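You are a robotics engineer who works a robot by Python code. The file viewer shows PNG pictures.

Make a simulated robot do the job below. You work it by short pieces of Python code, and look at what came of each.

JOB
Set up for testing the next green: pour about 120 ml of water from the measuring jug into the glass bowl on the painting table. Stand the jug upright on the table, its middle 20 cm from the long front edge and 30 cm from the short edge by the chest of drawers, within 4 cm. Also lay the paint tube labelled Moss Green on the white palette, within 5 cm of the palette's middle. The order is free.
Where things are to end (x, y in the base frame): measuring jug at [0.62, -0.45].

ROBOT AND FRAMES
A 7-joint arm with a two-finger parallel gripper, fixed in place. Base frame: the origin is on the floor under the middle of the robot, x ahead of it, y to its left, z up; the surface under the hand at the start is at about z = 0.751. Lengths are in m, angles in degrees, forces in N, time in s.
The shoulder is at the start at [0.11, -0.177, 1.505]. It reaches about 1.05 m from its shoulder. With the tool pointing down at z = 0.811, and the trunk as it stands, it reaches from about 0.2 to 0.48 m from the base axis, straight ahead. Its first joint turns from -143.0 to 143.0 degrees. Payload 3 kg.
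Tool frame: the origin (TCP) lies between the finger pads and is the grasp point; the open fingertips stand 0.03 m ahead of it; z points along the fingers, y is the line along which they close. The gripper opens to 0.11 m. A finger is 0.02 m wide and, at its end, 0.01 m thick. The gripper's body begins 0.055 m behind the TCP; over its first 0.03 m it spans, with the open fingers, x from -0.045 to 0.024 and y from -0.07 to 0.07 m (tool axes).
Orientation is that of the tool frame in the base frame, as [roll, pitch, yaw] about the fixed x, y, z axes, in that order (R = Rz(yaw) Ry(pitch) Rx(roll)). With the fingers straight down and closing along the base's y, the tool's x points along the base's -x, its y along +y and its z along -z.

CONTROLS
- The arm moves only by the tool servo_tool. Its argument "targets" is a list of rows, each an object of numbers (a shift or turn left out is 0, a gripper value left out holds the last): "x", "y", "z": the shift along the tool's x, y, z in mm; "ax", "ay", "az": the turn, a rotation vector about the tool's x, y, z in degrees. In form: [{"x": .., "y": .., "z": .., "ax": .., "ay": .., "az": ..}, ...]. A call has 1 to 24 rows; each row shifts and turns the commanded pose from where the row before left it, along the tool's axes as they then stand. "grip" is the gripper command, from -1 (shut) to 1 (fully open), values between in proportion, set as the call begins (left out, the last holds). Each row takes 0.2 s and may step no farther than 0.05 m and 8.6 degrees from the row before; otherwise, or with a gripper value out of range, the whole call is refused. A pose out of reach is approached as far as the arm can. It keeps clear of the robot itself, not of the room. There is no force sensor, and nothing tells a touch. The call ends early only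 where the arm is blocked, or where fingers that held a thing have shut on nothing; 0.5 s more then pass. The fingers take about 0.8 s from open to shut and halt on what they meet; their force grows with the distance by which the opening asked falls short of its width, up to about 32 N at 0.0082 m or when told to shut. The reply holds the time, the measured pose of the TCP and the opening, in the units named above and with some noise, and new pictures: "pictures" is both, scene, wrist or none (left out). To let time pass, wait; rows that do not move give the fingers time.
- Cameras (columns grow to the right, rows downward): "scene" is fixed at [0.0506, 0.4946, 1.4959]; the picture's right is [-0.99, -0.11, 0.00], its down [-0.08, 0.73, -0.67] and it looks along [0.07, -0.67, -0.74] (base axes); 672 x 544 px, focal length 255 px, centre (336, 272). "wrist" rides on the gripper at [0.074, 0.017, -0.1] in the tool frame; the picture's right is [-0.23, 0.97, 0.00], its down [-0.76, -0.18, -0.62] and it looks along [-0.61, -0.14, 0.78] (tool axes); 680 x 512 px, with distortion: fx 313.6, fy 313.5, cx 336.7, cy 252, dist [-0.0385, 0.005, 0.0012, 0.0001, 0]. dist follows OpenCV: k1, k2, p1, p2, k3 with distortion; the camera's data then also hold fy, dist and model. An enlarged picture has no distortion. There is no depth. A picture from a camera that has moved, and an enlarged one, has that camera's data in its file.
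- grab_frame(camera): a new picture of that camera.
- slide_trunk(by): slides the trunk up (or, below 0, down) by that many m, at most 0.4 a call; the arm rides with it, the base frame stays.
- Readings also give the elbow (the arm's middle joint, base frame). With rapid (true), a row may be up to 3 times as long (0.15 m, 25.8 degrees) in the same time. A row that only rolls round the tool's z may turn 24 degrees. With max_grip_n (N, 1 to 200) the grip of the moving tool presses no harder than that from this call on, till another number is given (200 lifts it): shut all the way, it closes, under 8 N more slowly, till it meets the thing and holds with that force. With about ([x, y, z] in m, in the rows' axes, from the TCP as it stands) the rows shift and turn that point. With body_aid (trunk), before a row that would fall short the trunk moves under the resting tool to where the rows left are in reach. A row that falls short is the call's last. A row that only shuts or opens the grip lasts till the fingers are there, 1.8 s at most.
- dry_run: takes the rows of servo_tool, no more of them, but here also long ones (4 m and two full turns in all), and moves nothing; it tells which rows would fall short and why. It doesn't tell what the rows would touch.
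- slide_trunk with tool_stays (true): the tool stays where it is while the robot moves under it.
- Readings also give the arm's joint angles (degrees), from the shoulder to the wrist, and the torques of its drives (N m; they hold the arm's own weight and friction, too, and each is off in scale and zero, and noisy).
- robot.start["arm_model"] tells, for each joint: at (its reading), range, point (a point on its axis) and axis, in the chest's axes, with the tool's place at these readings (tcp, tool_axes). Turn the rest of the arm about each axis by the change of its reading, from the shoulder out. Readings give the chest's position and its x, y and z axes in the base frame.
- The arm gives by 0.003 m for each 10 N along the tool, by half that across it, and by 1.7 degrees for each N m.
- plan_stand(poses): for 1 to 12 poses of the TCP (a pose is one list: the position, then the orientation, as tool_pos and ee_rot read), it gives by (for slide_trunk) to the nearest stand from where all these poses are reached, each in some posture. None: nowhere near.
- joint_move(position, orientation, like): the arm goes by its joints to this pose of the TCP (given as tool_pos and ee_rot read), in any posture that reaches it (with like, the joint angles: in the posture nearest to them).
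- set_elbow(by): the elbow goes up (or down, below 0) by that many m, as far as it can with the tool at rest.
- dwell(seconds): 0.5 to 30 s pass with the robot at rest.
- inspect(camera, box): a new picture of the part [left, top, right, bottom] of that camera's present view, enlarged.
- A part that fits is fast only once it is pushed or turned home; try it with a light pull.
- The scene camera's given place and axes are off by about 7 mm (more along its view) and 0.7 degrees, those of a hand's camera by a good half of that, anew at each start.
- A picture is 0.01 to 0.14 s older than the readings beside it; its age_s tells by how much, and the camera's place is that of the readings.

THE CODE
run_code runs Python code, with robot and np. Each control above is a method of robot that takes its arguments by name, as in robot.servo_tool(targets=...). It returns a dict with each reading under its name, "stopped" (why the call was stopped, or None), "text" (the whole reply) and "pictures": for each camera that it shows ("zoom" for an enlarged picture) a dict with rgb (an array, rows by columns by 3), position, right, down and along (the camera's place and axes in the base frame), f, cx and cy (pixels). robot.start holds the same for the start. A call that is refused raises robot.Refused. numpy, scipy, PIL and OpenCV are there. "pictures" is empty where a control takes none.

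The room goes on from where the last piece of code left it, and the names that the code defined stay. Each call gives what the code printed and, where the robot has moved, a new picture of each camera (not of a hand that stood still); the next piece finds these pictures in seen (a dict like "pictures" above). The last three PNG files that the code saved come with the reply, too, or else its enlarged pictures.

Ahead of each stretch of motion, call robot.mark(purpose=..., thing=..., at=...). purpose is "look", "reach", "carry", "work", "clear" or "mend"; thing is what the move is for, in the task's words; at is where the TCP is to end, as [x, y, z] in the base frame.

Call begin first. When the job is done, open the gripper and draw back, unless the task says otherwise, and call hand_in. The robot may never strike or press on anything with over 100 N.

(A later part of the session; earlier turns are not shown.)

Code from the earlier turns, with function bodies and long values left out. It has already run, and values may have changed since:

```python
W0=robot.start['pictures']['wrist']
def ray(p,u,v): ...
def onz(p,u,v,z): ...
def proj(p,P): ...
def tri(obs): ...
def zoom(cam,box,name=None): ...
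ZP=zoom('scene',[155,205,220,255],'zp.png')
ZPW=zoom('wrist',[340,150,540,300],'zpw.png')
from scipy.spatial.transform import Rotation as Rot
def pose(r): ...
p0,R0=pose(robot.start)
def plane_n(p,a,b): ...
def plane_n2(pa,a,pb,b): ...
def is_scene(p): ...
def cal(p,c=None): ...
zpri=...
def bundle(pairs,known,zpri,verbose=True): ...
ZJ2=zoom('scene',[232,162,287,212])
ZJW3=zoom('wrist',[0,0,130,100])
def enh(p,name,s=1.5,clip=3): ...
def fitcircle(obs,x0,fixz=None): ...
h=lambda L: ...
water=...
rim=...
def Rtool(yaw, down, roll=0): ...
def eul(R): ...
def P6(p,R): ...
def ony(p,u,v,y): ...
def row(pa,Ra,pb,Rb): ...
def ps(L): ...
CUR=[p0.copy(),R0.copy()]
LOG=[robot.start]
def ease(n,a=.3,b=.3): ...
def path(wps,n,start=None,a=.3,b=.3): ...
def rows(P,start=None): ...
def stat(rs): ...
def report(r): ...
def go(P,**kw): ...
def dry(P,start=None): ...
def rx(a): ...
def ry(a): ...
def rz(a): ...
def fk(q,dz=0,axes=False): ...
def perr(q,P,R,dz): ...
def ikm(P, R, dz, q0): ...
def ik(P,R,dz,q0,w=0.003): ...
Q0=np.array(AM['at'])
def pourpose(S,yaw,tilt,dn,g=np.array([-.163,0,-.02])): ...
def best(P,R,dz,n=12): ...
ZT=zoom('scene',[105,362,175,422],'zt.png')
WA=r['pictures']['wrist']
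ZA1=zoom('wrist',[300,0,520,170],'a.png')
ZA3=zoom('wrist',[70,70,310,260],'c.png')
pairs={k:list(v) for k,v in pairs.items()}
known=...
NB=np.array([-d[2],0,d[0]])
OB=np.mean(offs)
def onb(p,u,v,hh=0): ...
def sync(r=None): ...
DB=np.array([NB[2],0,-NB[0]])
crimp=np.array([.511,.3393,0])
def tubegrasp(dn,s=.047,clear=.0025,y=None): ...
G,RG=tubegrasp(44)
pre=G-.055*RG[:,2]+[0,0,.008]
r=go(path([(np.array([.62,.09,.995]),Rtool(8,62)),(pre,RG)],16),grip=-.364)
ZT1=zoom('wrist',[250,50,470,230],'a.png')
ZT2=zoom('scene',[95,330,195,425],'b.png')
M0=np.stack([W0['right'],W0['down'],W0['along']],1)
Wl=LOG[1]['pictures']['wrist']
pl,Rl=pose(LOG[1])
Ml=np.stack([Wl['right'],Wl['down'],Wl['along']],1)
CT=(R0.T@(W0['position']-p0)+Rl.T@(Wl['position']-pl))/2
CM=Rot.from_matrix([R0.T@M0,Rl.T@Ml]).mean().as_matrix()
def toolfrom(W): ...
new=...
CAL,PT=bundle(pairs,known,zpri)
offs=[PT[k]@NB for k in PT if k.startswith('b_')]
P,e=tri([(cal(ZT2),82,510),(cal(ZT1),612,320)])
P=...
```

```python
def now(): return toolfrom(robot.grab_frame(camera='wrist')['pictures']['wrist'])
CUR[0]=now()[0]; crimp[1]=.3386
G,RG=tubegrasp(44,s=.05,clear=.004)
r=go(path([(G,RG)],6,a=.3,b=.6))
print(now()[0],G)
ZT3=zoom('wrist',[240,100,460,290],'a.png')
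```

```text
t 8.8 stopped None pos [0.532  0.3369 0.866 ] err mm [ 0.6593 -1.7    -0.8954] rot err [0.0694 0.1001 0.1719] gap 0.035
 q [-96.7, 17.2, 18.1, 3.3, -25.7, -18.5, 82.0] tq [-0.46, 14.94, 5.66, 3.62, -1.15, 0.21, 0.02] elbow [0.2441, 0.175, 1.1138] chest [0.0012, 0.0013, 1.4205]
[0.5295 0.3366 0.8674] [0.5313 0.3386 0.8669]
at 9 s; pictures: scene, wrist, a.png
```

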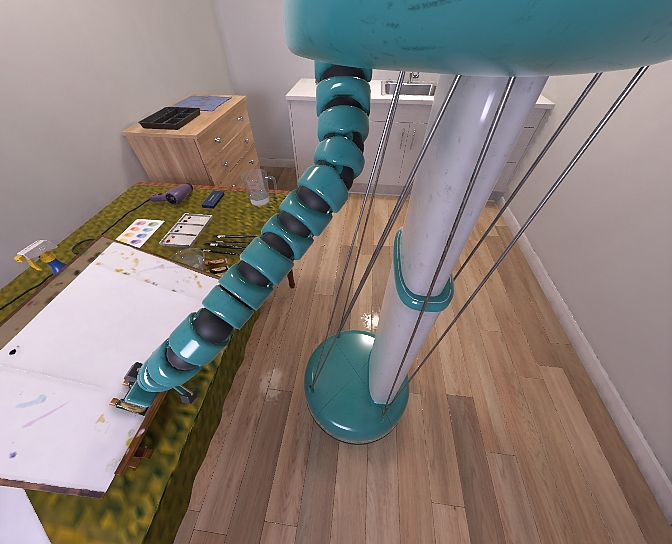

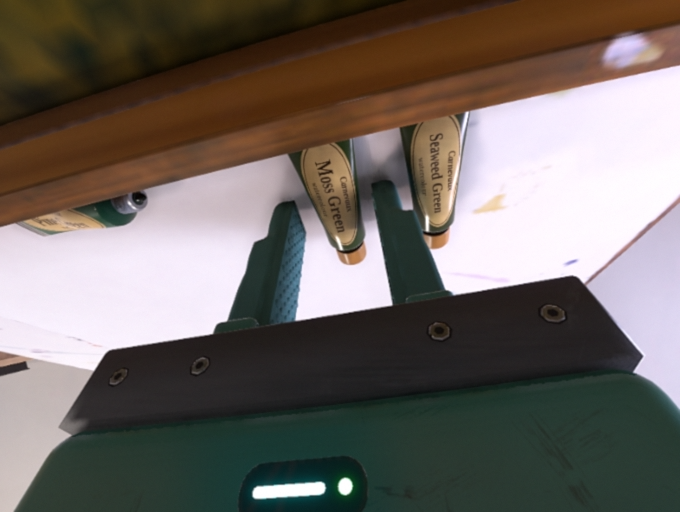

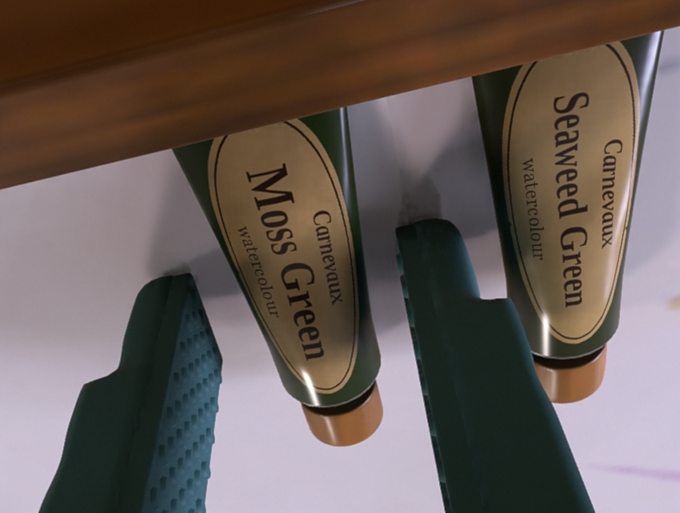

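```python
pc,Rc=now()
for k,uv in {'moss_oval_top':(320,399),'moss_G':(287,279)}.items():
    print(k,proj(cal(ZT3),PT[k]),uv)
    P,e=tri([(cal(o[0]),o[1],o[2]) for o in pairs[k]]+[(cal(ZT3),*uv)]); print(P,e,Rc.T@(P-pc), Rc.T@(P-NB*.0105-pc))
```

```text
moss_oval_top [[336.6757 392.6525]] (320, 399)
[0.5555 0.3381 0.8642] [0.0025, 0.0003, 0.0028] [-0.0158  0.0014  0.0208] [-0.0121  0.0014  0.0307]
moss_G [[303.6446 285.3588]] (287, 279)
[0.5365 0.3372 0.847 ] [0.0005, 0.0012, 0.0016] [0.0097 0.0006 0.0192] [0.0134 0.0006 0.029 ]
at 9 s; pictures: none, as the robot has not moved
```

```python
r=go([(CUR[0]-NB*.0022,RG)]+[(CUR[0]-NB*.0022,RG)]*3,grip=-1,max_grip_n=10)
ZT4=zoom('wrist',[240,100,460,290],'a.png')
GT=CUR[0].copy(); print(now()[0])
```

```text
t 10.0 stopped None pos [0.5321 0.3369 0.8673] err mm [-0.186  -1.7     2.3911] rot err [-0.  -0.5  0. ] gap 0.023
 q [-95.1, 17.3, 17.1, 3.3, -27.9, -18.6, 83.1] tq [1.05, 10.12, 3.47, -1.42, -0.61, 0.58, 0.13] elbow [0.2438, 0.1771, 1.1135] chest [0.0006, 0.0007, 1.4205]
[0.529  0.3372 0.8658]
at 11 s; pictures: scene, wrist, a.png
```

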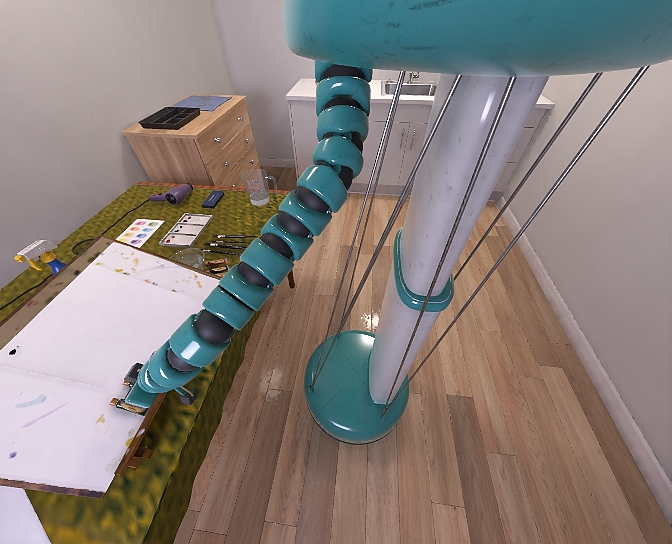

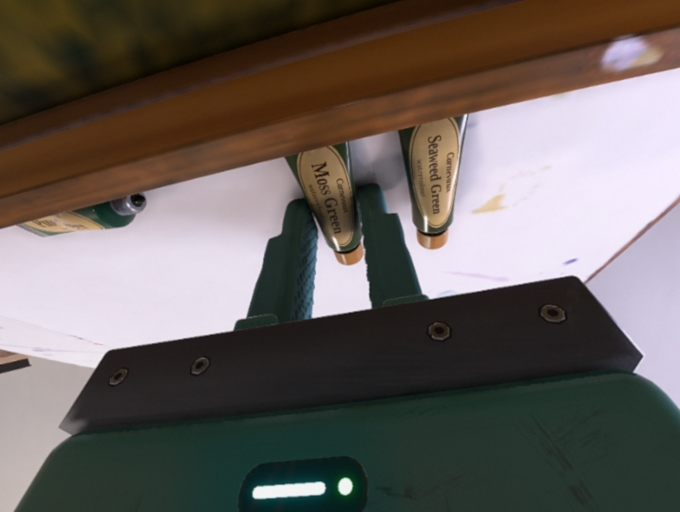

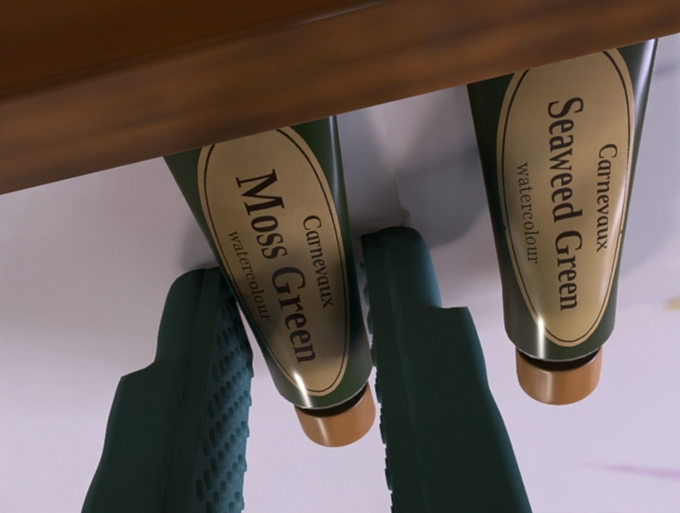

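```python
robot.mark(purpose='carry',thing='paint tube labelled Moss Green',at=[.805,-.349,.79])
r=go(path([(CUR[0]+[0,0,.05],RG)],4,a=.6,b=.3))
ZT5=zoom('wrist',[220,70,460,290],'a.png')
```

```text
t 11.9 stopped None pos [0.5312 0.3378 0.9156] err mm [-1.086  -0.8     0.6911] rot err [ 0.0003 -0.2     0.2   ] gap 0.0224
 q [-110.1, 17.4, 26.3, 2.6, -15.8, -19.0, 75.5] tq [0.45, 11.72, 7.53, 2.65, -1.32, 0.36, 0.07] elbow [0.2302, 0.1755, 1.1482] chest [0.0014, 0.0008, 1.4205]
at 12 s; pictures: scene, wrist, a.png
```

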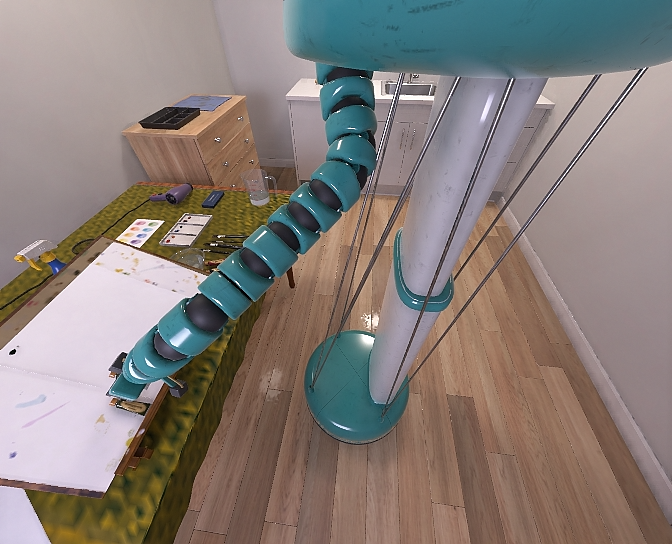

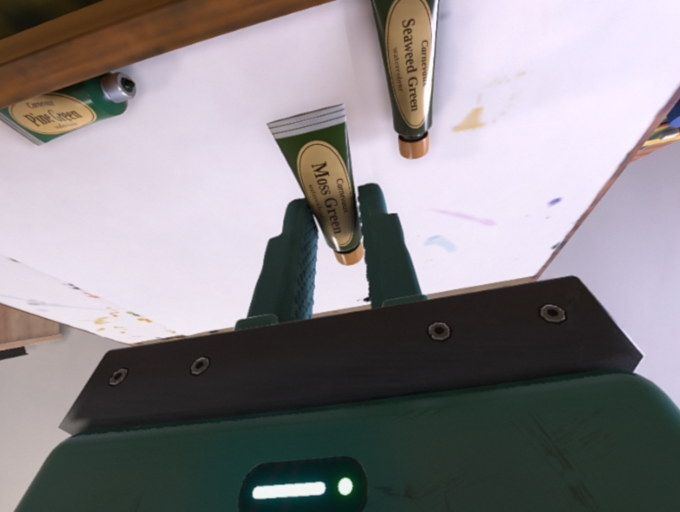

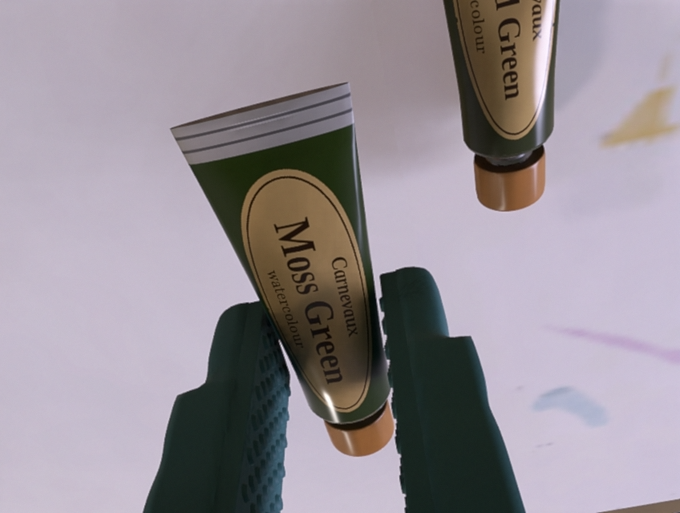

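```python
def toolray(Z,u,v):
    p,R=toolfrom(Z); o,d=ray(cal(Z),u,v); return R.T@(o-p),R.T@d
Gs=np.array([.531,.3378,.866])
def ontube(Z,u,v,hh):
    o,d=toolray(Z,u,v); o=Gs+RG@o; d=RG@d; P=o+d*(OB+hh-o@NB)/(d@NB); return P
for u,v,hh in [(171,128,.004),(349,82,.004),(171,128,.007),(349,82,.007),(365,455,.02),(357,424,.02)]:
    P=ontube(ZT5,u,v,hh); print(P,(P-crimp)@DB,(P-Gs)@DB)
print('tcp over board',Gs@NB-OB)
print('sea cap end',tri([(cal(ZT5),511,211),(cal(ZT),70,358)]))
for k,(a,b) in {'div1':((ZA3,233,266),(ZP,513,216)),'div2':((ZA3,396,255),(ZP,434,320))}.items(): print(k,tri([(cal(a[0]),*a[1:]),(cal(b[0]),*b[1:])]))
print('blob edges',onz(cal(ZPW),300,356,.757),onz(cal(ZPW),357,347,.757),'inner wall',onz(cal(ZA3),320,265,.765))
RP=Rtool(0,69.4)
P=path([(np.array([.555,.12,.955]),Rtool(0,50)),(np.array([.66,-.14,.955]),Rtool(0,60)),(np.array([.80,-.349,.93]),RP)],21)
dry(P)
for dz in [-.1,-.12,-.14,-.16]: print(dz,ikm(np.array([.81,-.349,.79]),RP,dz,Q0))
```

```text
[0.5074 0.3237 0.8205] -0.002074041040865758 -0.04085028397467783
[0.5075 0.3516 0.8205] -0.0020012512503087615 -0.04077749418412084
[0.5043 0.3246 0.8224] -0.004062582594165344 -0.04283882552797742
[0.5044 0.3517 0.8224] -0.003992021558245594 -0.04276826449205767
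[0.5765 0.3369 0.8711] 0.082060413615907 0.043284170682094926
[0.5633 0.3377 0.8648] 0.067469270396728 0.02869302746291592
tcp over board 0.0349390475377791
sea cap end (array([0.5767, 0.382 , 0.8702]), [0.0011, 0.0011])
div1 (array([ 0.7617, -0.3821,  0.7675]), [0.0001, 0.0001])
div2 (array([ 0.7634, -0.3113,  0.7661]), [0.0003, 0.0003])
blob edges [ 0.8655 -0.3609  0.757 ] [ 0.8664 -0.3352  0.757 ] inner wall [ 0.7657 -0.3464  0.765 ]
(np.float64(47.0), np.float64(1.7)) every row is in reach
-0.1 (array([ 15.3511,  21.8161,   0.3008,   3.7609,   6.6105, -20.2576,
       -18.0818]), np.float64(45.55224356547635))
-0.12 (array([ 10.0241,  20.7901,   3.8939,   6.3553,   9.9796, -22.7899,
       -18.3833]), np.float64(48.63034258457381))
-0.14 (array([ -2.4836,  21.2926,  12.2816,   5.8006,  17.9037, -23.2924,
       -21.3391]), np.float64(47.12276745244892))
-0.16 (array([ -5.3605,  21.1455,  14.4536,   6.732 ,  19.7725, -24.6356,
       -21.0405]), np.float64(43.09321693841872))
at 12 s; pictures: scene, wrist
```

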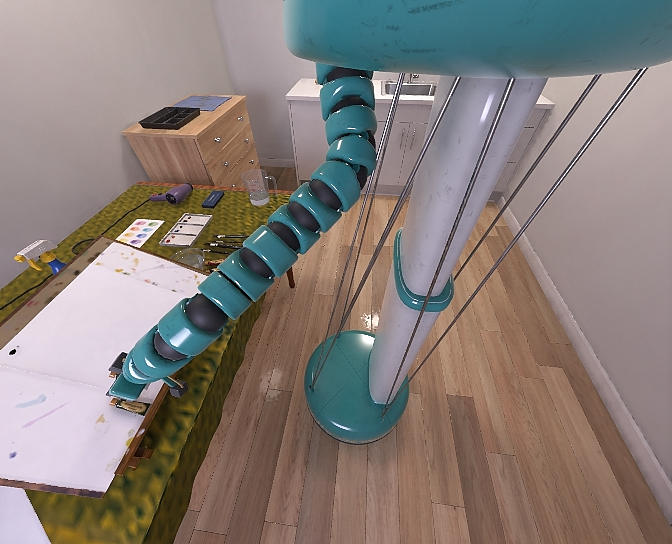

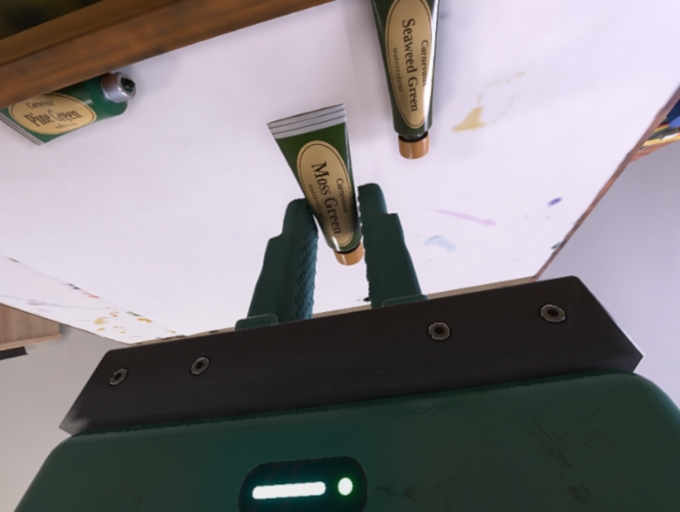

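```python
P=path([(np.array([.555,.12,.955]),Rtool(0,50)),(np.array([.665,-.14,.96]),Rtool(0,60)),(np.array([.815,-.347,.955]),RP)],21)
t=robot.dry_run(targets=rows(P))['text']; print(stat(rows(P)),t)
def trunk(by,**kw):
    r=robot.slide_trunk(by=by,**kw)
    if not kw.get('tool_stays'): CUR[0]=CUR[0]+[0,0,by]
    report(r); return r
if t.startswith('every'):
    r=go(P)
    if not r['stopped'] and r['finger_gap']>.015:
        trunk(-.135)
        print(now()[0])
        ZT6=zoom('wrist',[200,50,480,290],'a.png'); ZT7=zoom('scene',[150,185,230,255],'b.png')
```

```text
(np.float64(47.4), np.float64(1.7)) every row is in reach
t 17.4 stopped None pos [ 0.817  -0.3508  0.9548] err mm [ 2.  -3.8 -0.2] rot err [ 0.0935 -0.3     0.0354] gap 0.0218
 q [-11.6, 23.1, 18.2, 3.5, 21.0, -22.7, -25.6] tq [0.46, 18.52, 2.3, 5.13, 0.29, 0.34, 0.1] elbow [0.5328, -0.2674, 1.2205] chest [0.0034, -0.0027, 1.4193]
t 19.6 stopped None pos [ 0.8166 -0.3488  0.8177] err mm [ 1.6 -1.8 -2.3] rot err [ 0.0002 -0.2     0.1   ] gap 0.0218
 q [-10.6, 23.1, 17.6, 3.8, 20.6, -22.9, -25.0] tq [0.34, 18.89, 2.46, 5.11, 0.28, 0.32, -0.04] elbow [0.5327, -0.2692, 1.0843] chest [0.0018, -0.0025, 1.2852]
[ 0.8154 -0.3483  0.8194]
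at 20 s; pictures: scene, wrist, a.png, b.png
```

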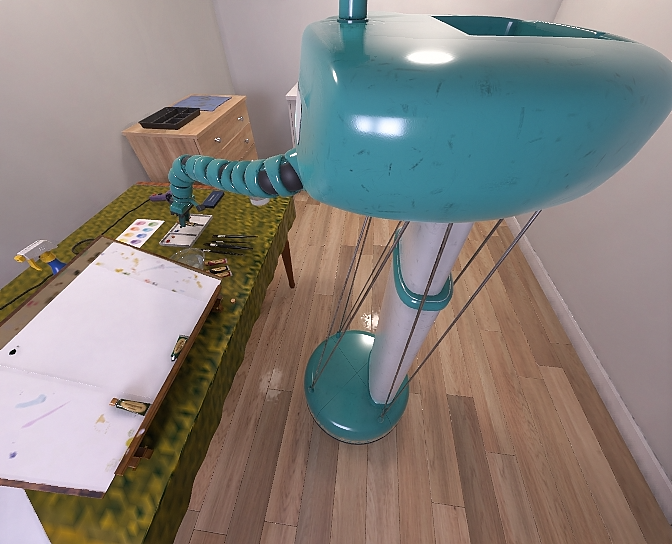

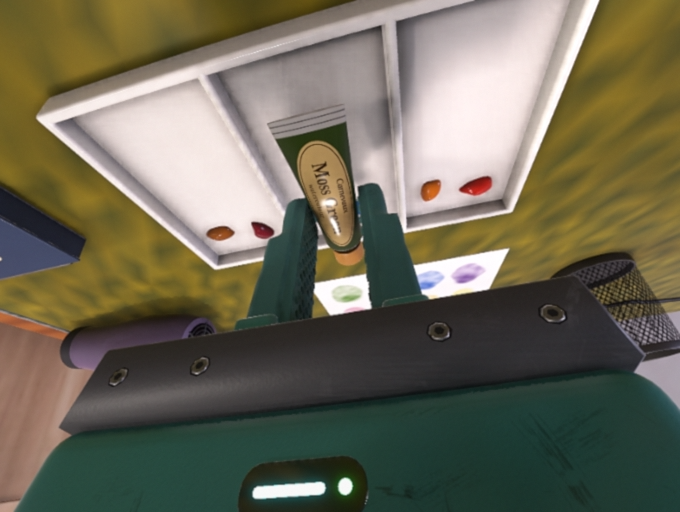

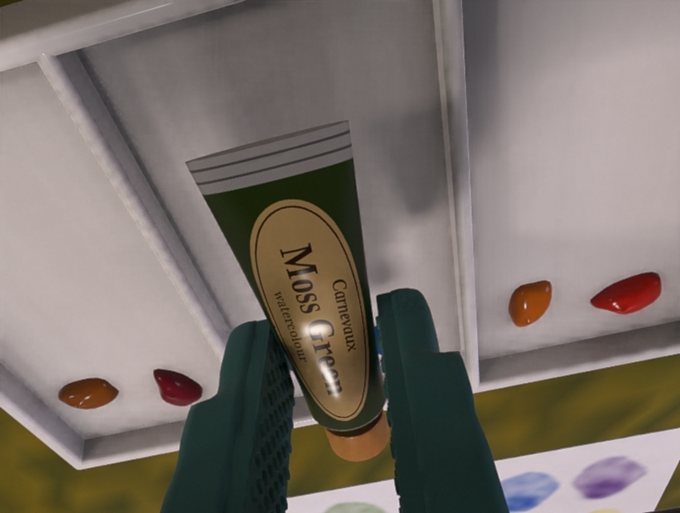

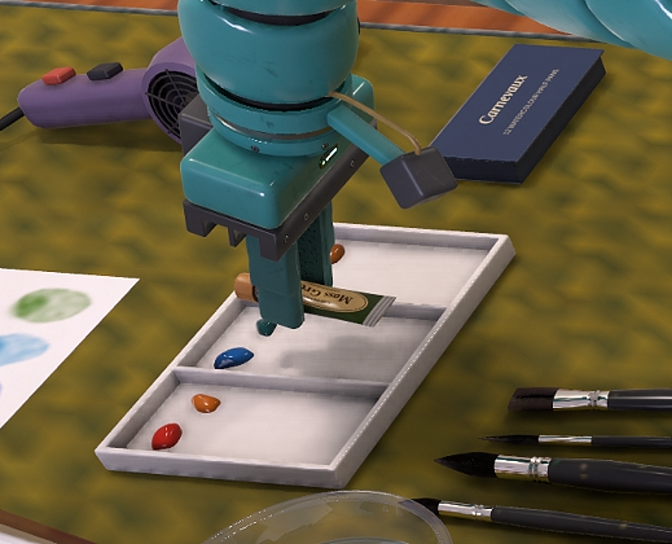

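```python
for k,v in {'crimp+y':[(ZT6,349,121),(ZT7,374,327)],'crimp-y':[(ZT6,186,161),(ZT7,397,298)],'cap':[(ZT6,364,461),(ZT7,243,273)],'red':[(ZT6,629,294),(ZT7,166,436)],'orange':[(ZT6,530,302),(ZT7,206,403)],'div1':[(ZT6,38,61),(ZT7,447,307)]}.items():
    print(k,*tri([(cal(o[0]),o[1],o[2]) for o in v]))
print(PT['red'],PT['orange'])
PL=np.array([.8155,-.346,.7905])
rs=rows(path([(PL,RP)],5)); print(robot.dry_run(targets=rs)['text'])
```

```text
crimp+y [ 0.7749 -0.3344  0.7889] [0.0003, 0.0003]
crimp-y [ 0.7752 -0.3624  0.7881] [0.0005, 0.0005]
cap [ 0.8514 -0.3481  0.8096] [0.0006, 0.0006]
red [ 0.8755 -0.2643  0.7574] [0.0011, 0.0011]
orange [ 0.869  -0.2941  0.7574] [0.0007, 0.0007]
div1 [ 0.7649 -0.3859  0.765 ] [0.001, 0.001]
[ 0.875  -0.2641  0.7589] [ 0.8698 -0.2939  0.7582]
every row is in reach
at 20 s; pictures: scene, wrist
```

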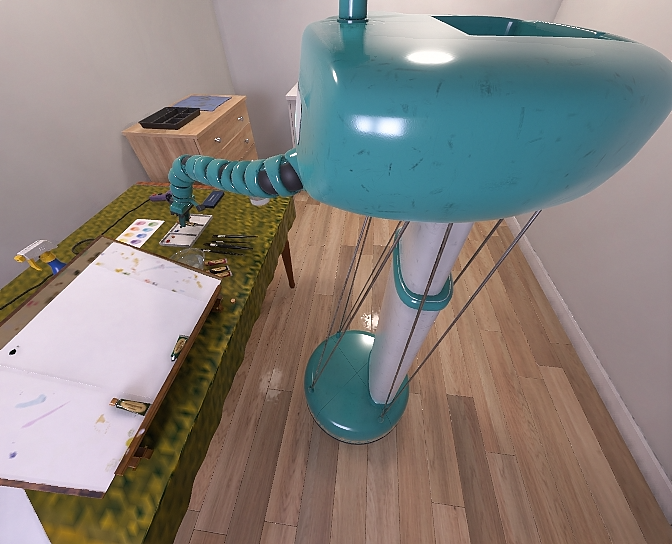

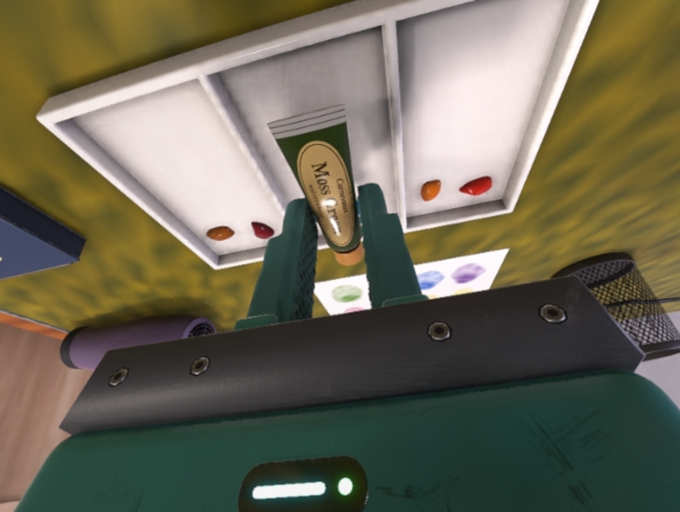

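```python
PL=np.array([.815,-.347,.7895])
r=go(path([(PL,RP)],5,a=.3,b=.6))
ZT8=zoom('scene',[155,195,225,252],'b.png')
if not r['stopped']:
    robot.mark(purpose='clear',thing='paint tube labelled Moss Green',at=[.815,-.347,.87])
    r=go([(PL,RP)],grip=-.33)
    ZT9=zoom('wrist',[200,50,480,290],'a.png')
```

```text
t 21.6 stopped None pos [ 0.8162 -0.3477  0.7902] err mm [ 1.2 -0.7  0.7] rot err [ 0.0003 -0.2     0.2   ] gap 0.0218
 q [-6.3, 23.9, 14.4, 1.5, 18.0, -20.2, -26.0] tq [0.87, 19.2, 1.53, 4.71, 0.26, 0.36, 0.12] elbow [0.5396, -0.2701, 1.0778] chest [0.0019, -0.0025, 1.2851]
t 22.4 stopped None pos [ 0.8162 -0.3482  0.7905] err mm [ 1.2 -1.2  1. ] rot err [ 0.1872 -0.0998  0.1705] gap 0.0374
 q [-6.2, 23.9, 14.3, 1.5, 18.0, -20.2, -26.0] tq [0.22, 18.53, 1.19, 4.19, 0.36, 0.28, 0.04] elbow [0.5395, -0.2734, 1.0756] chest [0.0019, -0.0026, 1.2851]
at 22 s; pictures: scene, wrist, b.png, a.png
```

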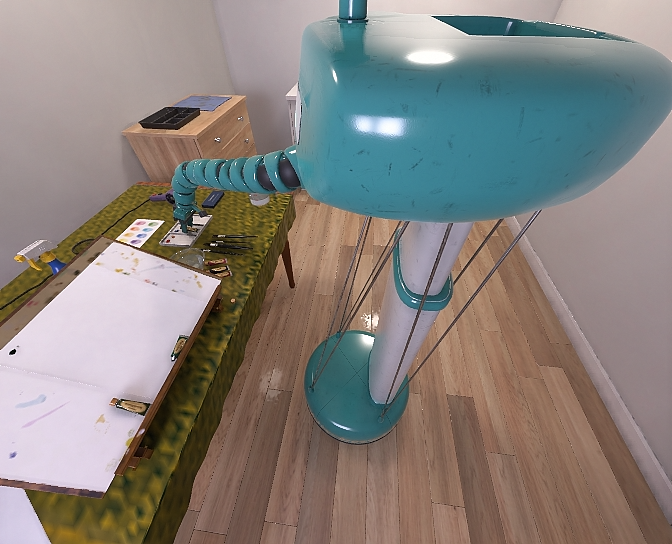

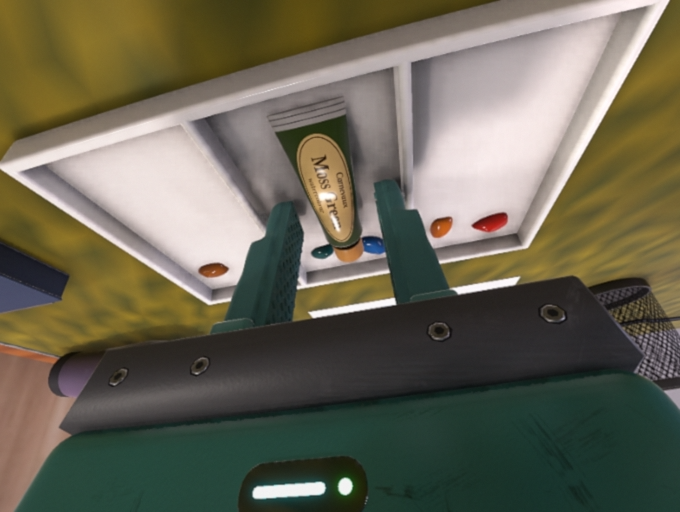

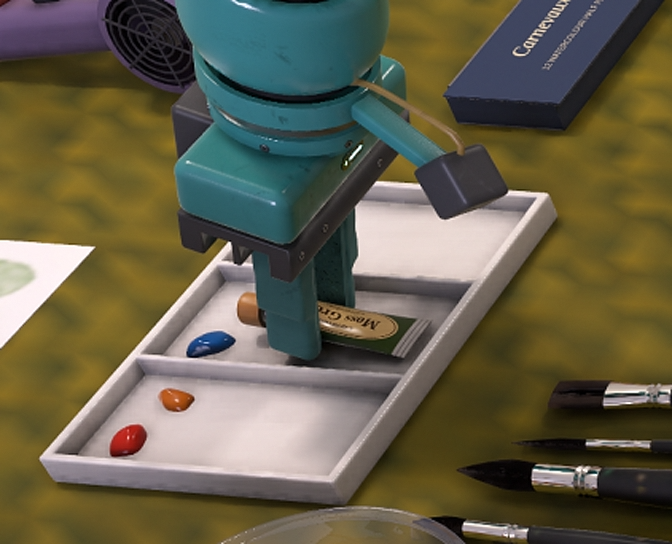

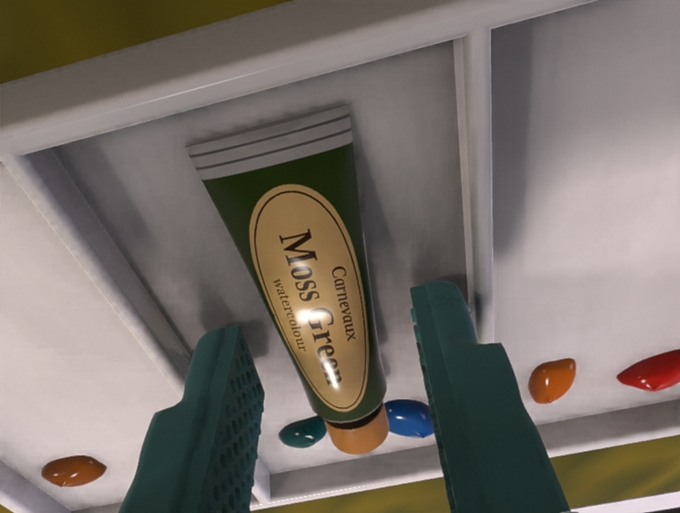

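```python
print('water',fitcircle(water,[.57,-.62,.79,.05])); print('rim',fitcircle(rim,[.57,-.62,.9,.06]))
print('spout',PT['jug spout'],'handle tip',tri([(cal(ZJ2),525,381),(cal(ZJW3),580,50)]))
gv=np.array([-.165,0,-.016])
def seq(D,dn,yaw,pyaw):
    off=np.array([0,0,-(D+.135)]); S=np.array([.681,-.106,0])-.02*np.array([np.cos(np.radians(yaw)),np.sin(np.radians(yaw)),0])
    L=[(np.array([.7,-.37,.92]),Rtool(0,52)),(np.array([.56,-.43,.92]),Rtool(0,30)),(np.array([.45,-.53,.905]),Rtool(2,dn+8)),(np.array([.425,-.63,.89]),Rtool(4,dn)),(np.array([.483,-.63,.88]),Rtool(4,dn)),(np.array([.483,-.62,.93]),Rtool(4,dn)),
       (np.array([.50,-.42,.94]),Rtool(yaw/2,dn+5))]+[pourpose(S+[0,0,z],yaw,t,dn,gv) for t,z in [(25,.93),(45,.885),(60,.855),(76,.845),(60,.855),(35,.91)]]+[(np.array([.52,-.38,.94]),Rtool((yaw+pyaw)/2,dn+5)),(np.array([.62,-.45,.88])+rz(np.radians(pyaw))@[-.095,0,0],Rtool(pyaw,dn))]
    return L,[(p+off,R) for p,R in L]
for D in [0,-.03,-.06,-.09]:
  for dn in [0,10]:
    for yaw in [25,40]:
        L,L2=seq(D,dn,yaw,10)
        print(D,dn,yaw,robot.dry_run(targets=rows(L2))['text'][:170])
```

```text
water (array([ 0.5781, -0.6272,  0.7832,  0.0502]), np.float64(0.00159606657022459))
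rim (array([ 0.5765, -0.6261,  0.8948,  0.058 ]), np.float64(0.001553608782843878))
spout [ 0.6472 -0.6196  0.896 ] handle tip (array([ 0.4854, -0.6238,  0.7802]), [0.0014, 0.0014])
0 0 25 every row is in reach
0 0 40 every row is in reach
0 10 25 would fall short: row 9, 13 (row 9: joint 3, 4 at its end (1 is at the shoulder); short by 0.016 m and 12.0 degrees; another posture of the arm reaches the last pose; wit
0 10 40 every row is in reach
-0.03 0 25 would fall short: row 9, 10, 13, 14 (row 9: joint 4 at its end (1 is at the shoulder); short by 0.025 m and 18.0 degrees; another posture of the arm reaches the last pose
-0.03 0 40 every row is in reach
-0.03 10 25 would fall short: row 8, 9, 10, 11, 12, 13, 14 (row 8: joint 4 at its end (1 is at the shoulder); short by 0.041 m and 4.0 degrees; another posture of the arm reaches the
-0.03 10 40 every row is in reach
-0.06 0 25 would fall short: row 8, 9, 10, 11, 12, 13, 14 (row 8: joint 4 at its end (1 is at the shoulder); short by 0.037 m and 4.0 degrees; another posture of the arm reaches the
-0.06 0 40 every row is in reach
-0.06 10 25 would fall short: row 8, 9, 10, 11, 12, 13, 14 (row 8: joint 4 at its end (1 is at the shoulder); short by 0.079 m and 8.0 degrees; another posture of the arm reaches the
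-0.06 10 40 would fall short: row 11 (row 11: joint 3, 6 at its end (1 is at the shoulder); short by 0.01 m and 4.0 degrees; another posture of the arm reaches the last pose; with bo
-0.09 0 25 would fall short: row 8, 9, 10, 11, 12, 13, 14 (row 8: joint 4 at its end (1 is at the shoulder); short by 0.072 m and 7.0 degrees; another posture of the arm reaches the
-0.09 0 40 every row is in reach
-0.09 10 25 would fall short: row 8, 9, 10, 11, 12, 13, 14 (row 8: joint 4 at its end (1 is at the shoulder); short by 0.107 m and 10.0 degrees; another posture of the arm reaches th
-0.09 10 40 would fall short: row 11 (row 11: joint 3, 6 at its end (1 is at the shoulder); short by 0.018 m and 7.0 degrees; another posture of the arm reaches the last pose; with b
at 22 s; pictures: scene, wrist
```

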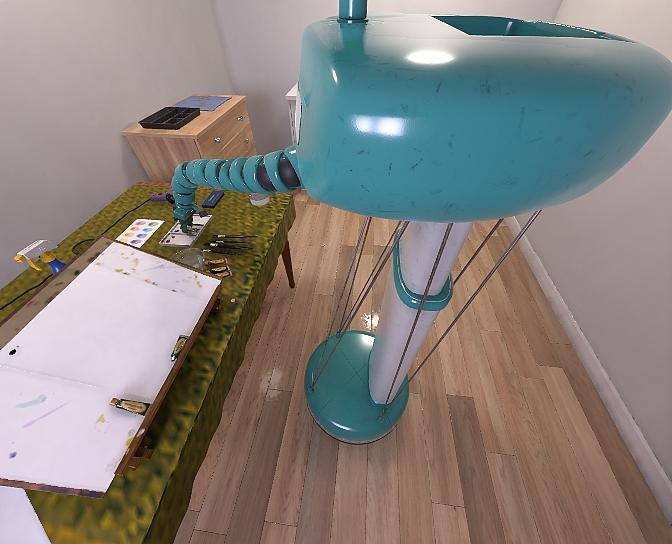

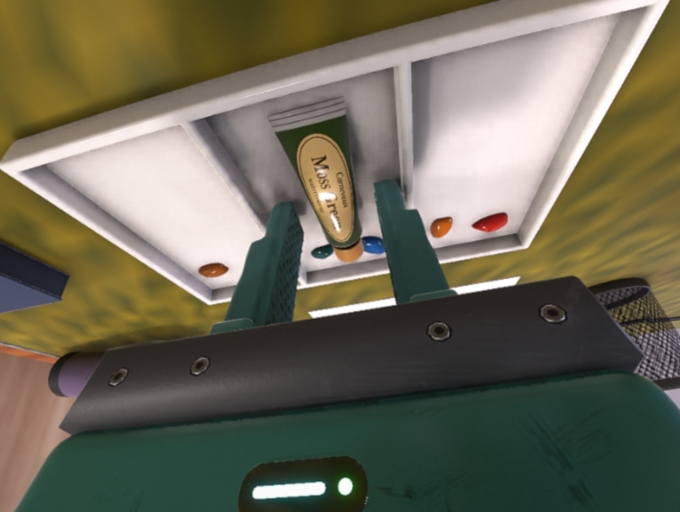

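```python
for D in [0,-.04]:
  for yaw in [45,60]:
    L,L2=seq(D,4,yaw,15); q=np.array(LOG[-1]['joint angles']); print(D,yaw,robot.dry_run(targets=rows(L2))['text'][:100])
    for p,R in L:
        q2,m=ikm(p,R,D,q)
        if m>-10: q=q2
        pts=fk(q,D)[2]
        print('  ',p.round(3),round(m),q.round(0),'low',pts[:-1][np.argmin(pts[:-1,2])].round(2))
```

```text
0 45 every row is in reach
   [ 0.7  -0.37  0.92] 43 [ 10.   7.  14.  22.  36. -25. -11.] low [ 0.62 -0.37  1.03]
   [ 0.56 -0.43  0.92] 41 [ 36.  -0.  15.  27.  62. -17. -35.] low [ 0.44 -0.43  0.99]
   [ 0.45  -0.53   0.905] 50 [ 62.   2.  11.  20. 101. -22. -91.] low [ 0.32 -0.53  0.93]
   [ 0.425 -0.63   0.89 ] 29 [  73.   11.    7.    8.  100.  -29. -116.] low [ 0.29 -0.64  0.9 ]
   [ 0.483 -0.63   0.88 ] 40 [  98.   15.   -9.    0.   79.  -26. -132.] low [ 0.35 -0.64  0.89]
   [ 0.483 -0.62   0.93 ] 25 [ 116.   21.  -20.   -9.   84.  -22. -147.] low [ 0.35 -0.63  0.94]
   [ 0.5  -0.42  0.94] -1 [ 126.   25.  -37.  -17.   98.  -21. -166.] low [ 0.38 -0.47  0.96]
   [ 0.556 -0.231  0.985] -30 [ 126.   25.  -37.  -17.   98.  -21. -166.] low [ 0.38 -0.47  0.96]
   [ 0.576 -0.211  0.99 ] -63 [ 126.   25.  -37.  -17.   98.  -21. -166.] low [ 0.38 -0.47  0.96]
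   [ 0.599 -0.188  0.99 ] -55 [ 126.   25.  -37.  -17.   98.  -21. -166.] low [ 0.38 -0.47  0.96]
   [ 0.628 -0.159  1.001] -13 [ 126.   25.  -37.  -17.   98.  -21. -166.] low [ 0.38 -0.47  0.96]
   [ 0.599 -0.188  0.99 ] -55 [ 126.   25.  -37.  -17.   98.  -21. -166.] low [ 0.38 -0.47  0.96]
   [ 0.565 -0.222  0.992] -33 [ 126.   25.  -37.  -17.   98.  -21. -166.] low [ 0.38 -0.47  0.96]
   [ 0.52 -0.38  0.94] 0 [ 120.   25.  -36.  -17.   94.  -21. -164.] low [ 0.4  -0.45  0.96]
   [ 0.528 -0.475  0.88 ] 20 [ 121.   16.  -23.   -9.   69.  -21. -152.] low [ 0.4  -0.51  0.89]
0 60 every row is in reach
   [ 0.7  -0.37  0.92] 43 [ 10.   7.  14.  22.  36. -25. -11.] low [ 0.62 -0.37  1.03]
   [ 0.56 -0.43  0.92] 41 [ 36.  -0.  15.  27.  62. -17. -35.] low [ 0.44 -0.43  0.99]
   [ 0.45  -0.53   0.905] 50 [ 62.   2.  11.  20. 101. -22. -91.] low [ 0.32 -0.53  0.93]
   [ 0.425 -0.63   0.89 ] 29 [  73.   11.    7.    8.  100.  -29. -116.] low [ 0.29 -0.64  0.9 ]
   [ 0.483 -0.63   0.88 ] 40 [  98.   15.   -9.    0.   79.  -26. -132.] low [ 0.35 -0.64  0.89]
   [ 0.483 -0.62   0.93 ] 25 [ 116.   21.  -20.   -9.   84.  -22. -147.] low [ 0.35 -0.63  0.94]
   [ 0.5  -0.42  0.94] 6 [ 121.   24.  -33.  -15.   84.  -22. -158.] low [ 0.38 -0.49  0.96]
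   [ 0.593 -0.259  0.985] -11 [ 121.   24.  -33.  -15.   84.  -22. -158.] low [ 0.38 -0.49  0.96]
   [ 0.607 -0.234  0.99 ] -18 [ 121.   24.  -33.  -15.   84.  -22. -158.] low [ 0.38 -0.49  0.96]
   [ 0.623 -0.207  0.99 ] -37 [ 121.   24.  -33.  -15.   84.  -22. -158.] low [ 0.38 -0.49  0.96]
   [ 0.643 -0.171  1.001] -29 [ 121.   24.  -33.  -15.   84.  -22. -158.] low [ 0.38 -0.49  0.96]
   [ 0.623 -0.207  0.99 ] -37 [ 121.   24.  -33.  -15.   84.  -22. -158.] low [ 0.38 -0.49  0.96]
   [ 0.599 -0.248  0.992] -99 [ 121.   24.  -33.  -15.   84.  -22. -158.] low [ 0.38 -0.49  0.96]
   [ 0.52 -0.38  0.94] 8 [ 115.   24.  -32.  -15.   81.  -22. -156.] low [ 0.41 -0.46  0.96]
   [ 0.528 -0.475  0.88 ] 20 [ 121.   16.  -23.   -9.   69.  -21. -152.] low [ 0.4  -0.51  0.89]
-0.04 45 every row is in reach
   [ 0.7  -0.37  0.92] 38 [ 10.   8.  17.  24.  40. -26.  -7.] low [ 0.62 -0.37  1.03]
   [ 0.56 -0.43  0.92] 34 [ 37.  -0.  19.  28.  64. -17. -26.] low [ 0.44 -0.43  0.99]
   [ 0.45  -0.53   0.905] 49 [ 64.   1.  11.  22.  98. -23. -81.] low [ 0.32 -0.53  0.93]
   [ 0.425 -0.63   0.89 ] 32 [  56.    8.   16.   10.  118.  -28. -108.] low [ 0.29 -0.64  0.9 ]
   [ 0.483 -0.63   0.88 ] 37 [  59.   10.   10.    9.  108.  -27. -111.] low [ 0.35 -0.64  0.89]
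   [ 0.483 -0.62   0.93 ] 42 [ 54.   8.  15.  13. 116. -25. -98.] low [ 0.35 -0.63  0.94]
   [ 0.5  -0.42  0.94] 43 [ 52.   1.  15.  23. 108. -25. -81.] low [ 0.38 -0.47  0.96]
   [ 0.556 -0.231  0.985] 28 [ 29.   2.  22.  30.  96. -25. -47.] low [ 0.15 -0.35  1.02]
   [ 0.576 -0.211  0.99 ] 22 [ 19.   5.  25.  31.  84. -30. -25.] low [ 0.22 -0.37  1.06]
   [ 0.599 -0.188  0.99 ] 16 [  5.   8.  28.  30.  80. -34. -16.] low [ 0.23 -0.32  1.09]
   [ 0.628 -0.159  1.001] 3 [-20.  11.  35.  24.  77. -38. -15.] low [ 0.3  -0.27  1.13]
   [ 0.599 -0.188  0.99 ] 16 [  5.   8.  28.  30.  80. -34. -16.] low [ 0.23 -0.32  1.09]
   [ 0.565 -0.222  0.992] 23 [ 25.   3.  24.  31.  90. -26. -35.] low [ 0.18 -0.36  1.05]
   [ 0.52 -0.38  0.94] 41 [ 45.   1.  15.  23. 110. -25. -83.] low [ 0.4  -0.45  0.96]
   [ 0.528 -0.475  0.88 ] 46 [  45.    4.   13.   16.  116.  -24. -102.] low [ 0.4  -0.51  0.89]
-0.04 60 every row is in reach
   [ 0.7  -0.37  0.92] 38 [ 10.   8.  17.  24.  40. -26.  -7.] low [ 0.62 -0.37  1.03]
   [ 0.56 -0.43  0.92] 34 [ 37.  -0.  19.  28.  64. -17. -26.] low [ 0.44 -0.43  0.99]
   [ 0.45  -0.53   0.905] 49 [ 64.   1.  11.  22.  98. -23. -81.] low [ 0.32 -0.53  0.93]
   [ 0.425 -0.63   0.89 ] 32 [  56.    8.   16.   10.  118.  -28. -108.] low [ 0.29 -0.64  0.9 ]
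   [ 0.483 -0.63   0.88 ] 37 [  59.   10.   10.    9.  108.  -27. -111.] low [ 0.35 -0.64  0.89]
   [ 0.483 -0.62   0.93 ] 42 [ 54.   8.  15.  13. 116. -25. -98.] low [ 0.35 -0.63  0.94]
   [ 0.5  -0.42  0.94] 36 [ 46.   3.  18.  21. 116. -27. -87.] low [ 0.38 -0.49  0.96]
   [ 0.593 -0.259  0.985] 27 [ 19.   7.  23.  23. 104. -30. -67.] low [ 0.22 -0.37  1.05]
   [ 0.607 -0.234  0.99 ] 20 [ 11.   8.  26.  25.  92. -32. -49.] low [ 0.27 -0.37  1.08]
   [ 0.623 -0.207  0.99 ] 13 [ -2.   9.  30.  25.  84. -35. -40.] low [ 0.26 -0.31  1.11]
   [ 0.643 -0.171  1.001] 2 [-23.  11.  35.  22.  75. -38. -37.] low [ 0.63 -0.19  1.13]
   [ 0.623 -0.207  0.99 ] 13 [ -2.   9.  30.  25.  84. -35. -40.] low [ 0.26 -0.31  1.11]
   [ 0.599 -0.248  0.992] 24 [ 17.   7.  24.  24.  98. -31. -57.] low [ 0.24 -0.37  1.06]
   [ 0.52 -0.38  0.94] 35 [ 39.   3.  19.  20. 118. -27. -88.] low [ 0.41 -0.46  0.96]
   [ 0.528 -0.475  0.88 ] 46 [  45.    4.   13.   16.  116.  -24. -102.] low [ 0.4  -0.51  0.89]
at 22 s; pictures: scene, wrist
```

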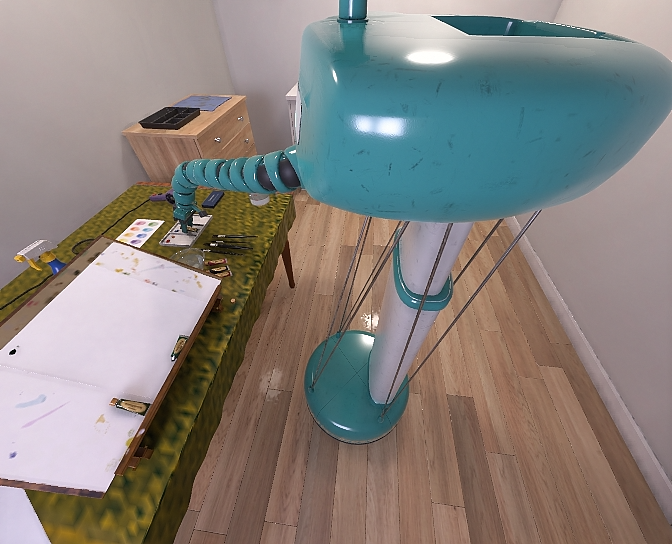

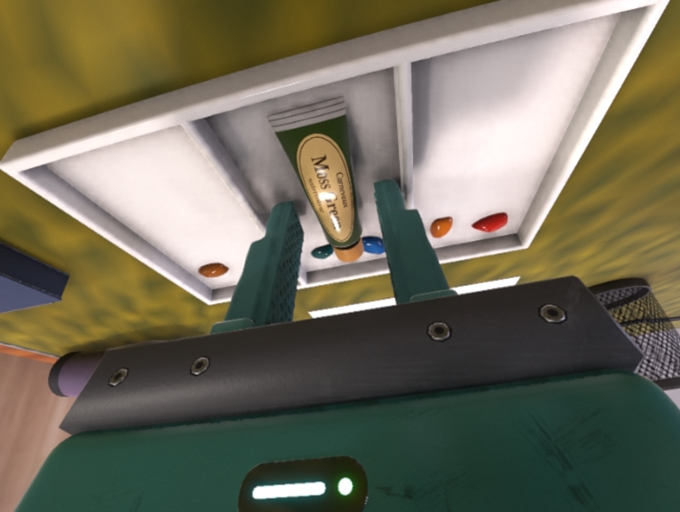

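```python
robot.mark(purpose='clear',thing='paint tube labelled Moss Green',at=[.815,-.347,.885])
trunk(.095)
PRE=(np.array([.425,-.626,.883]),Rtool(0,0))
P=path([(np.array([.68,-.375,.915]),Rtool(0,50)),(np.array([.54,-.44,.915]),Rtool(0,27)),(np.array([.44,-.54,.895]),Rtool(0,8)),PRE],17)
t=robot.dry_run(targets=rows(P+[(np.array([.483,-.626,.88]),PRE[1])]))['text']; print(stat(rows(P)),t)
for p,R in P[8:]: print((p+R@[0,-.04,.03]).round(3),(p+R@[.095,.017,-.1]).round(3))
if t.startswith('every'):
    robot.mark(purpose='reach',thing='measuring jug',at=[.483,-.626,.88])
    r=go(P,grip=0.0,max_grip_n=200)
    print(now()[0])
    ZJ3=zoom('scene',[228,145,328,215],'a.png')
    ZP3=zoom('scene',[155,205,220,255],'b.png')
```

```text
t 24.2 stopped None pos [ 0.8183 -0.3489  0.8842] err mm [ 3.3 -1.9 -0.3] rot err [ 0.1872 -0.0998  0.1705] gap 0.0374
 q [-6.7, 24.1, 14.6, 1.2, 18.0, -20.1, -26.4] tq [0.06, 19.15, 1.58, 3.33, 0.43, 0.45, 0.03] elbow [0.5395, -0.272, 1.1733] chest [0.0035, -0.0015, 1.3788]
(np.float64(41.9), np.float64(5.8)) every row is in reach
[ 0.581 -0.471  0.9  ] [ 0.421 -0.414  0.882]
[ 0.55  -0.492  0.902] [ 0.393 -0.435  0.868]
[ 0.518 -0.516  0.9  ] [ 0.365 -0.459  0.851]
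[ 0.489 -0.545  0.895] [ 0.341 -0.488  0.833]
[ 0.471 -0.577  0.891] [ 0.328 -0.52   0.816]
[ 0.462 -0.609  0.888] [ 0.324 -0.552  0.804]
[ 0.457 -0.639  0.885] [ 0.323 -0.582  0.795]
[ 0.455 -0.659  0.884] [ 0.324 -0.602  0.79 ]
[ 0.455 -0.666  0.883] [ 0.325 -0.609  0.788]
t 28.9 stopped None pos [ 0.4269 -0.6293  0.8802] err mm [ 1.9 -3.3 -2.8] rot err [ 0.0849 -0.0529  0.1   ] gap 0.0555
 q [69.3, 8.1, 8.5, 11.1, 109.1, -27.6, -109.8] tq [0.28, 12.81, 1.05, 3.6, 2.22, -0.31, 0.08] elbow [0.1232, -0.4353, 0.9522] chest [0.0009, -0.0034, 1.3813]
[ 0.424  -0.6294  0.88  ]
at 29 s; pictures: scene, wrist, a.png, b.png
```

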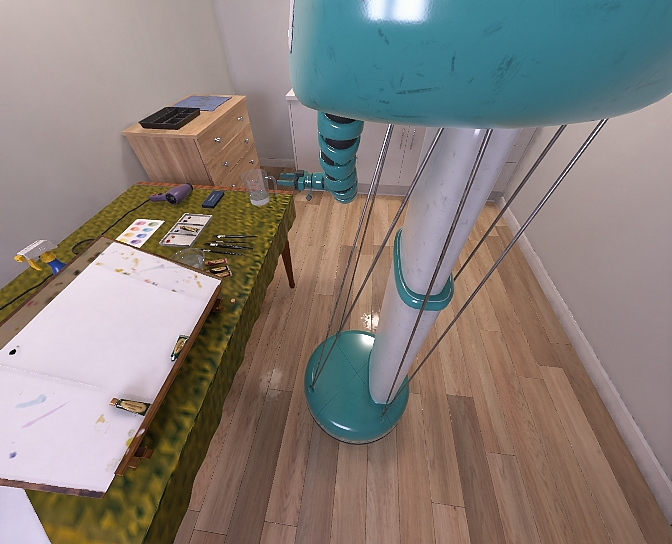

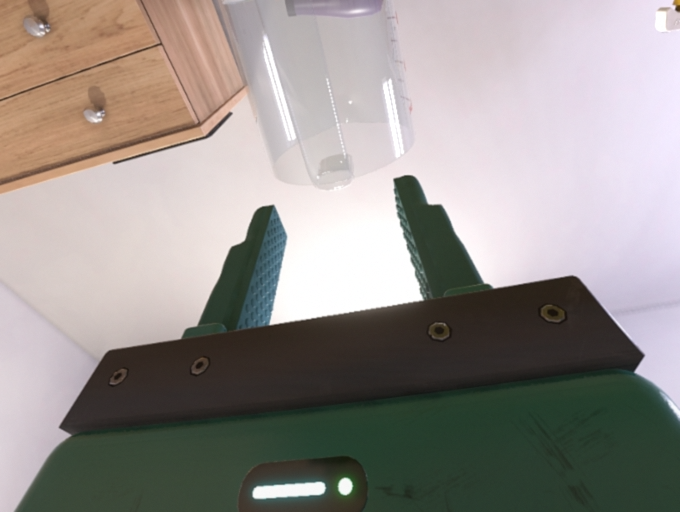

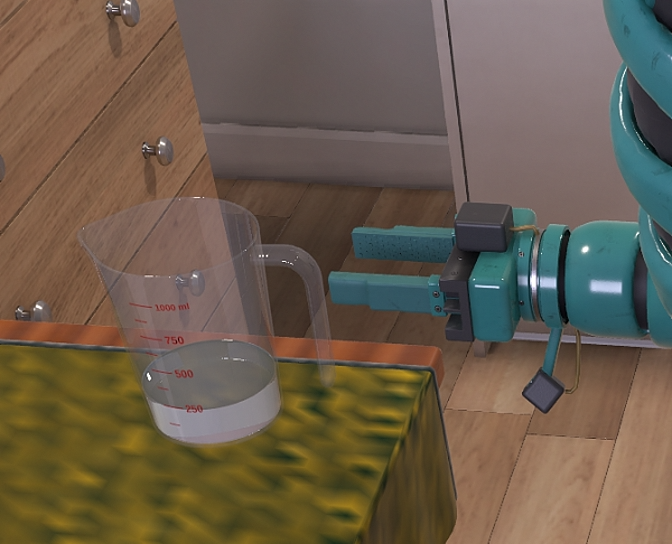

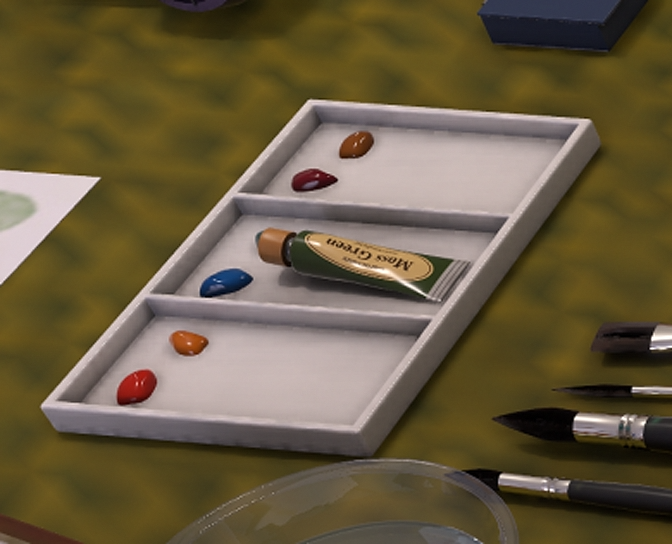

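```python
ZH=zoom('wrist',[190,0,470,215]); enh(ZH,'a.png',2,4)
ZH2=zoom('scene',[255,163,305,203]); enh(ZH2,'b.png',1.5,2)
pc,Rc=now()
for q in [[-.01,-.02775,.03],[.01,-.02775,.03],[-.01,.02775,.03],[.01,.03775,.03]]: print(q,proj(cal(ZH2),pc+Rc@q)*1.5,proj(cal(ZH),pc+Rc@q)*2)
```

```text
[-0.01, -0.02775, 0.03] [[519.9992 223.9196]] [[ 494.6201 1126.5195]]
[0.01, -0.02775, 0.03] [[533.5418 302.0862]] [[431.1906 973.0521]]
[-0.01, 0.02775, 0.03] [[459.1084 337.7187]] [[ 993.4695 1024.4974]]
[0.01, 0.03775, 0.03] [[462.6484 438.2944]] [[1073.3336  830.7338]]
at 29 s; pictures: a.png, b.png
```

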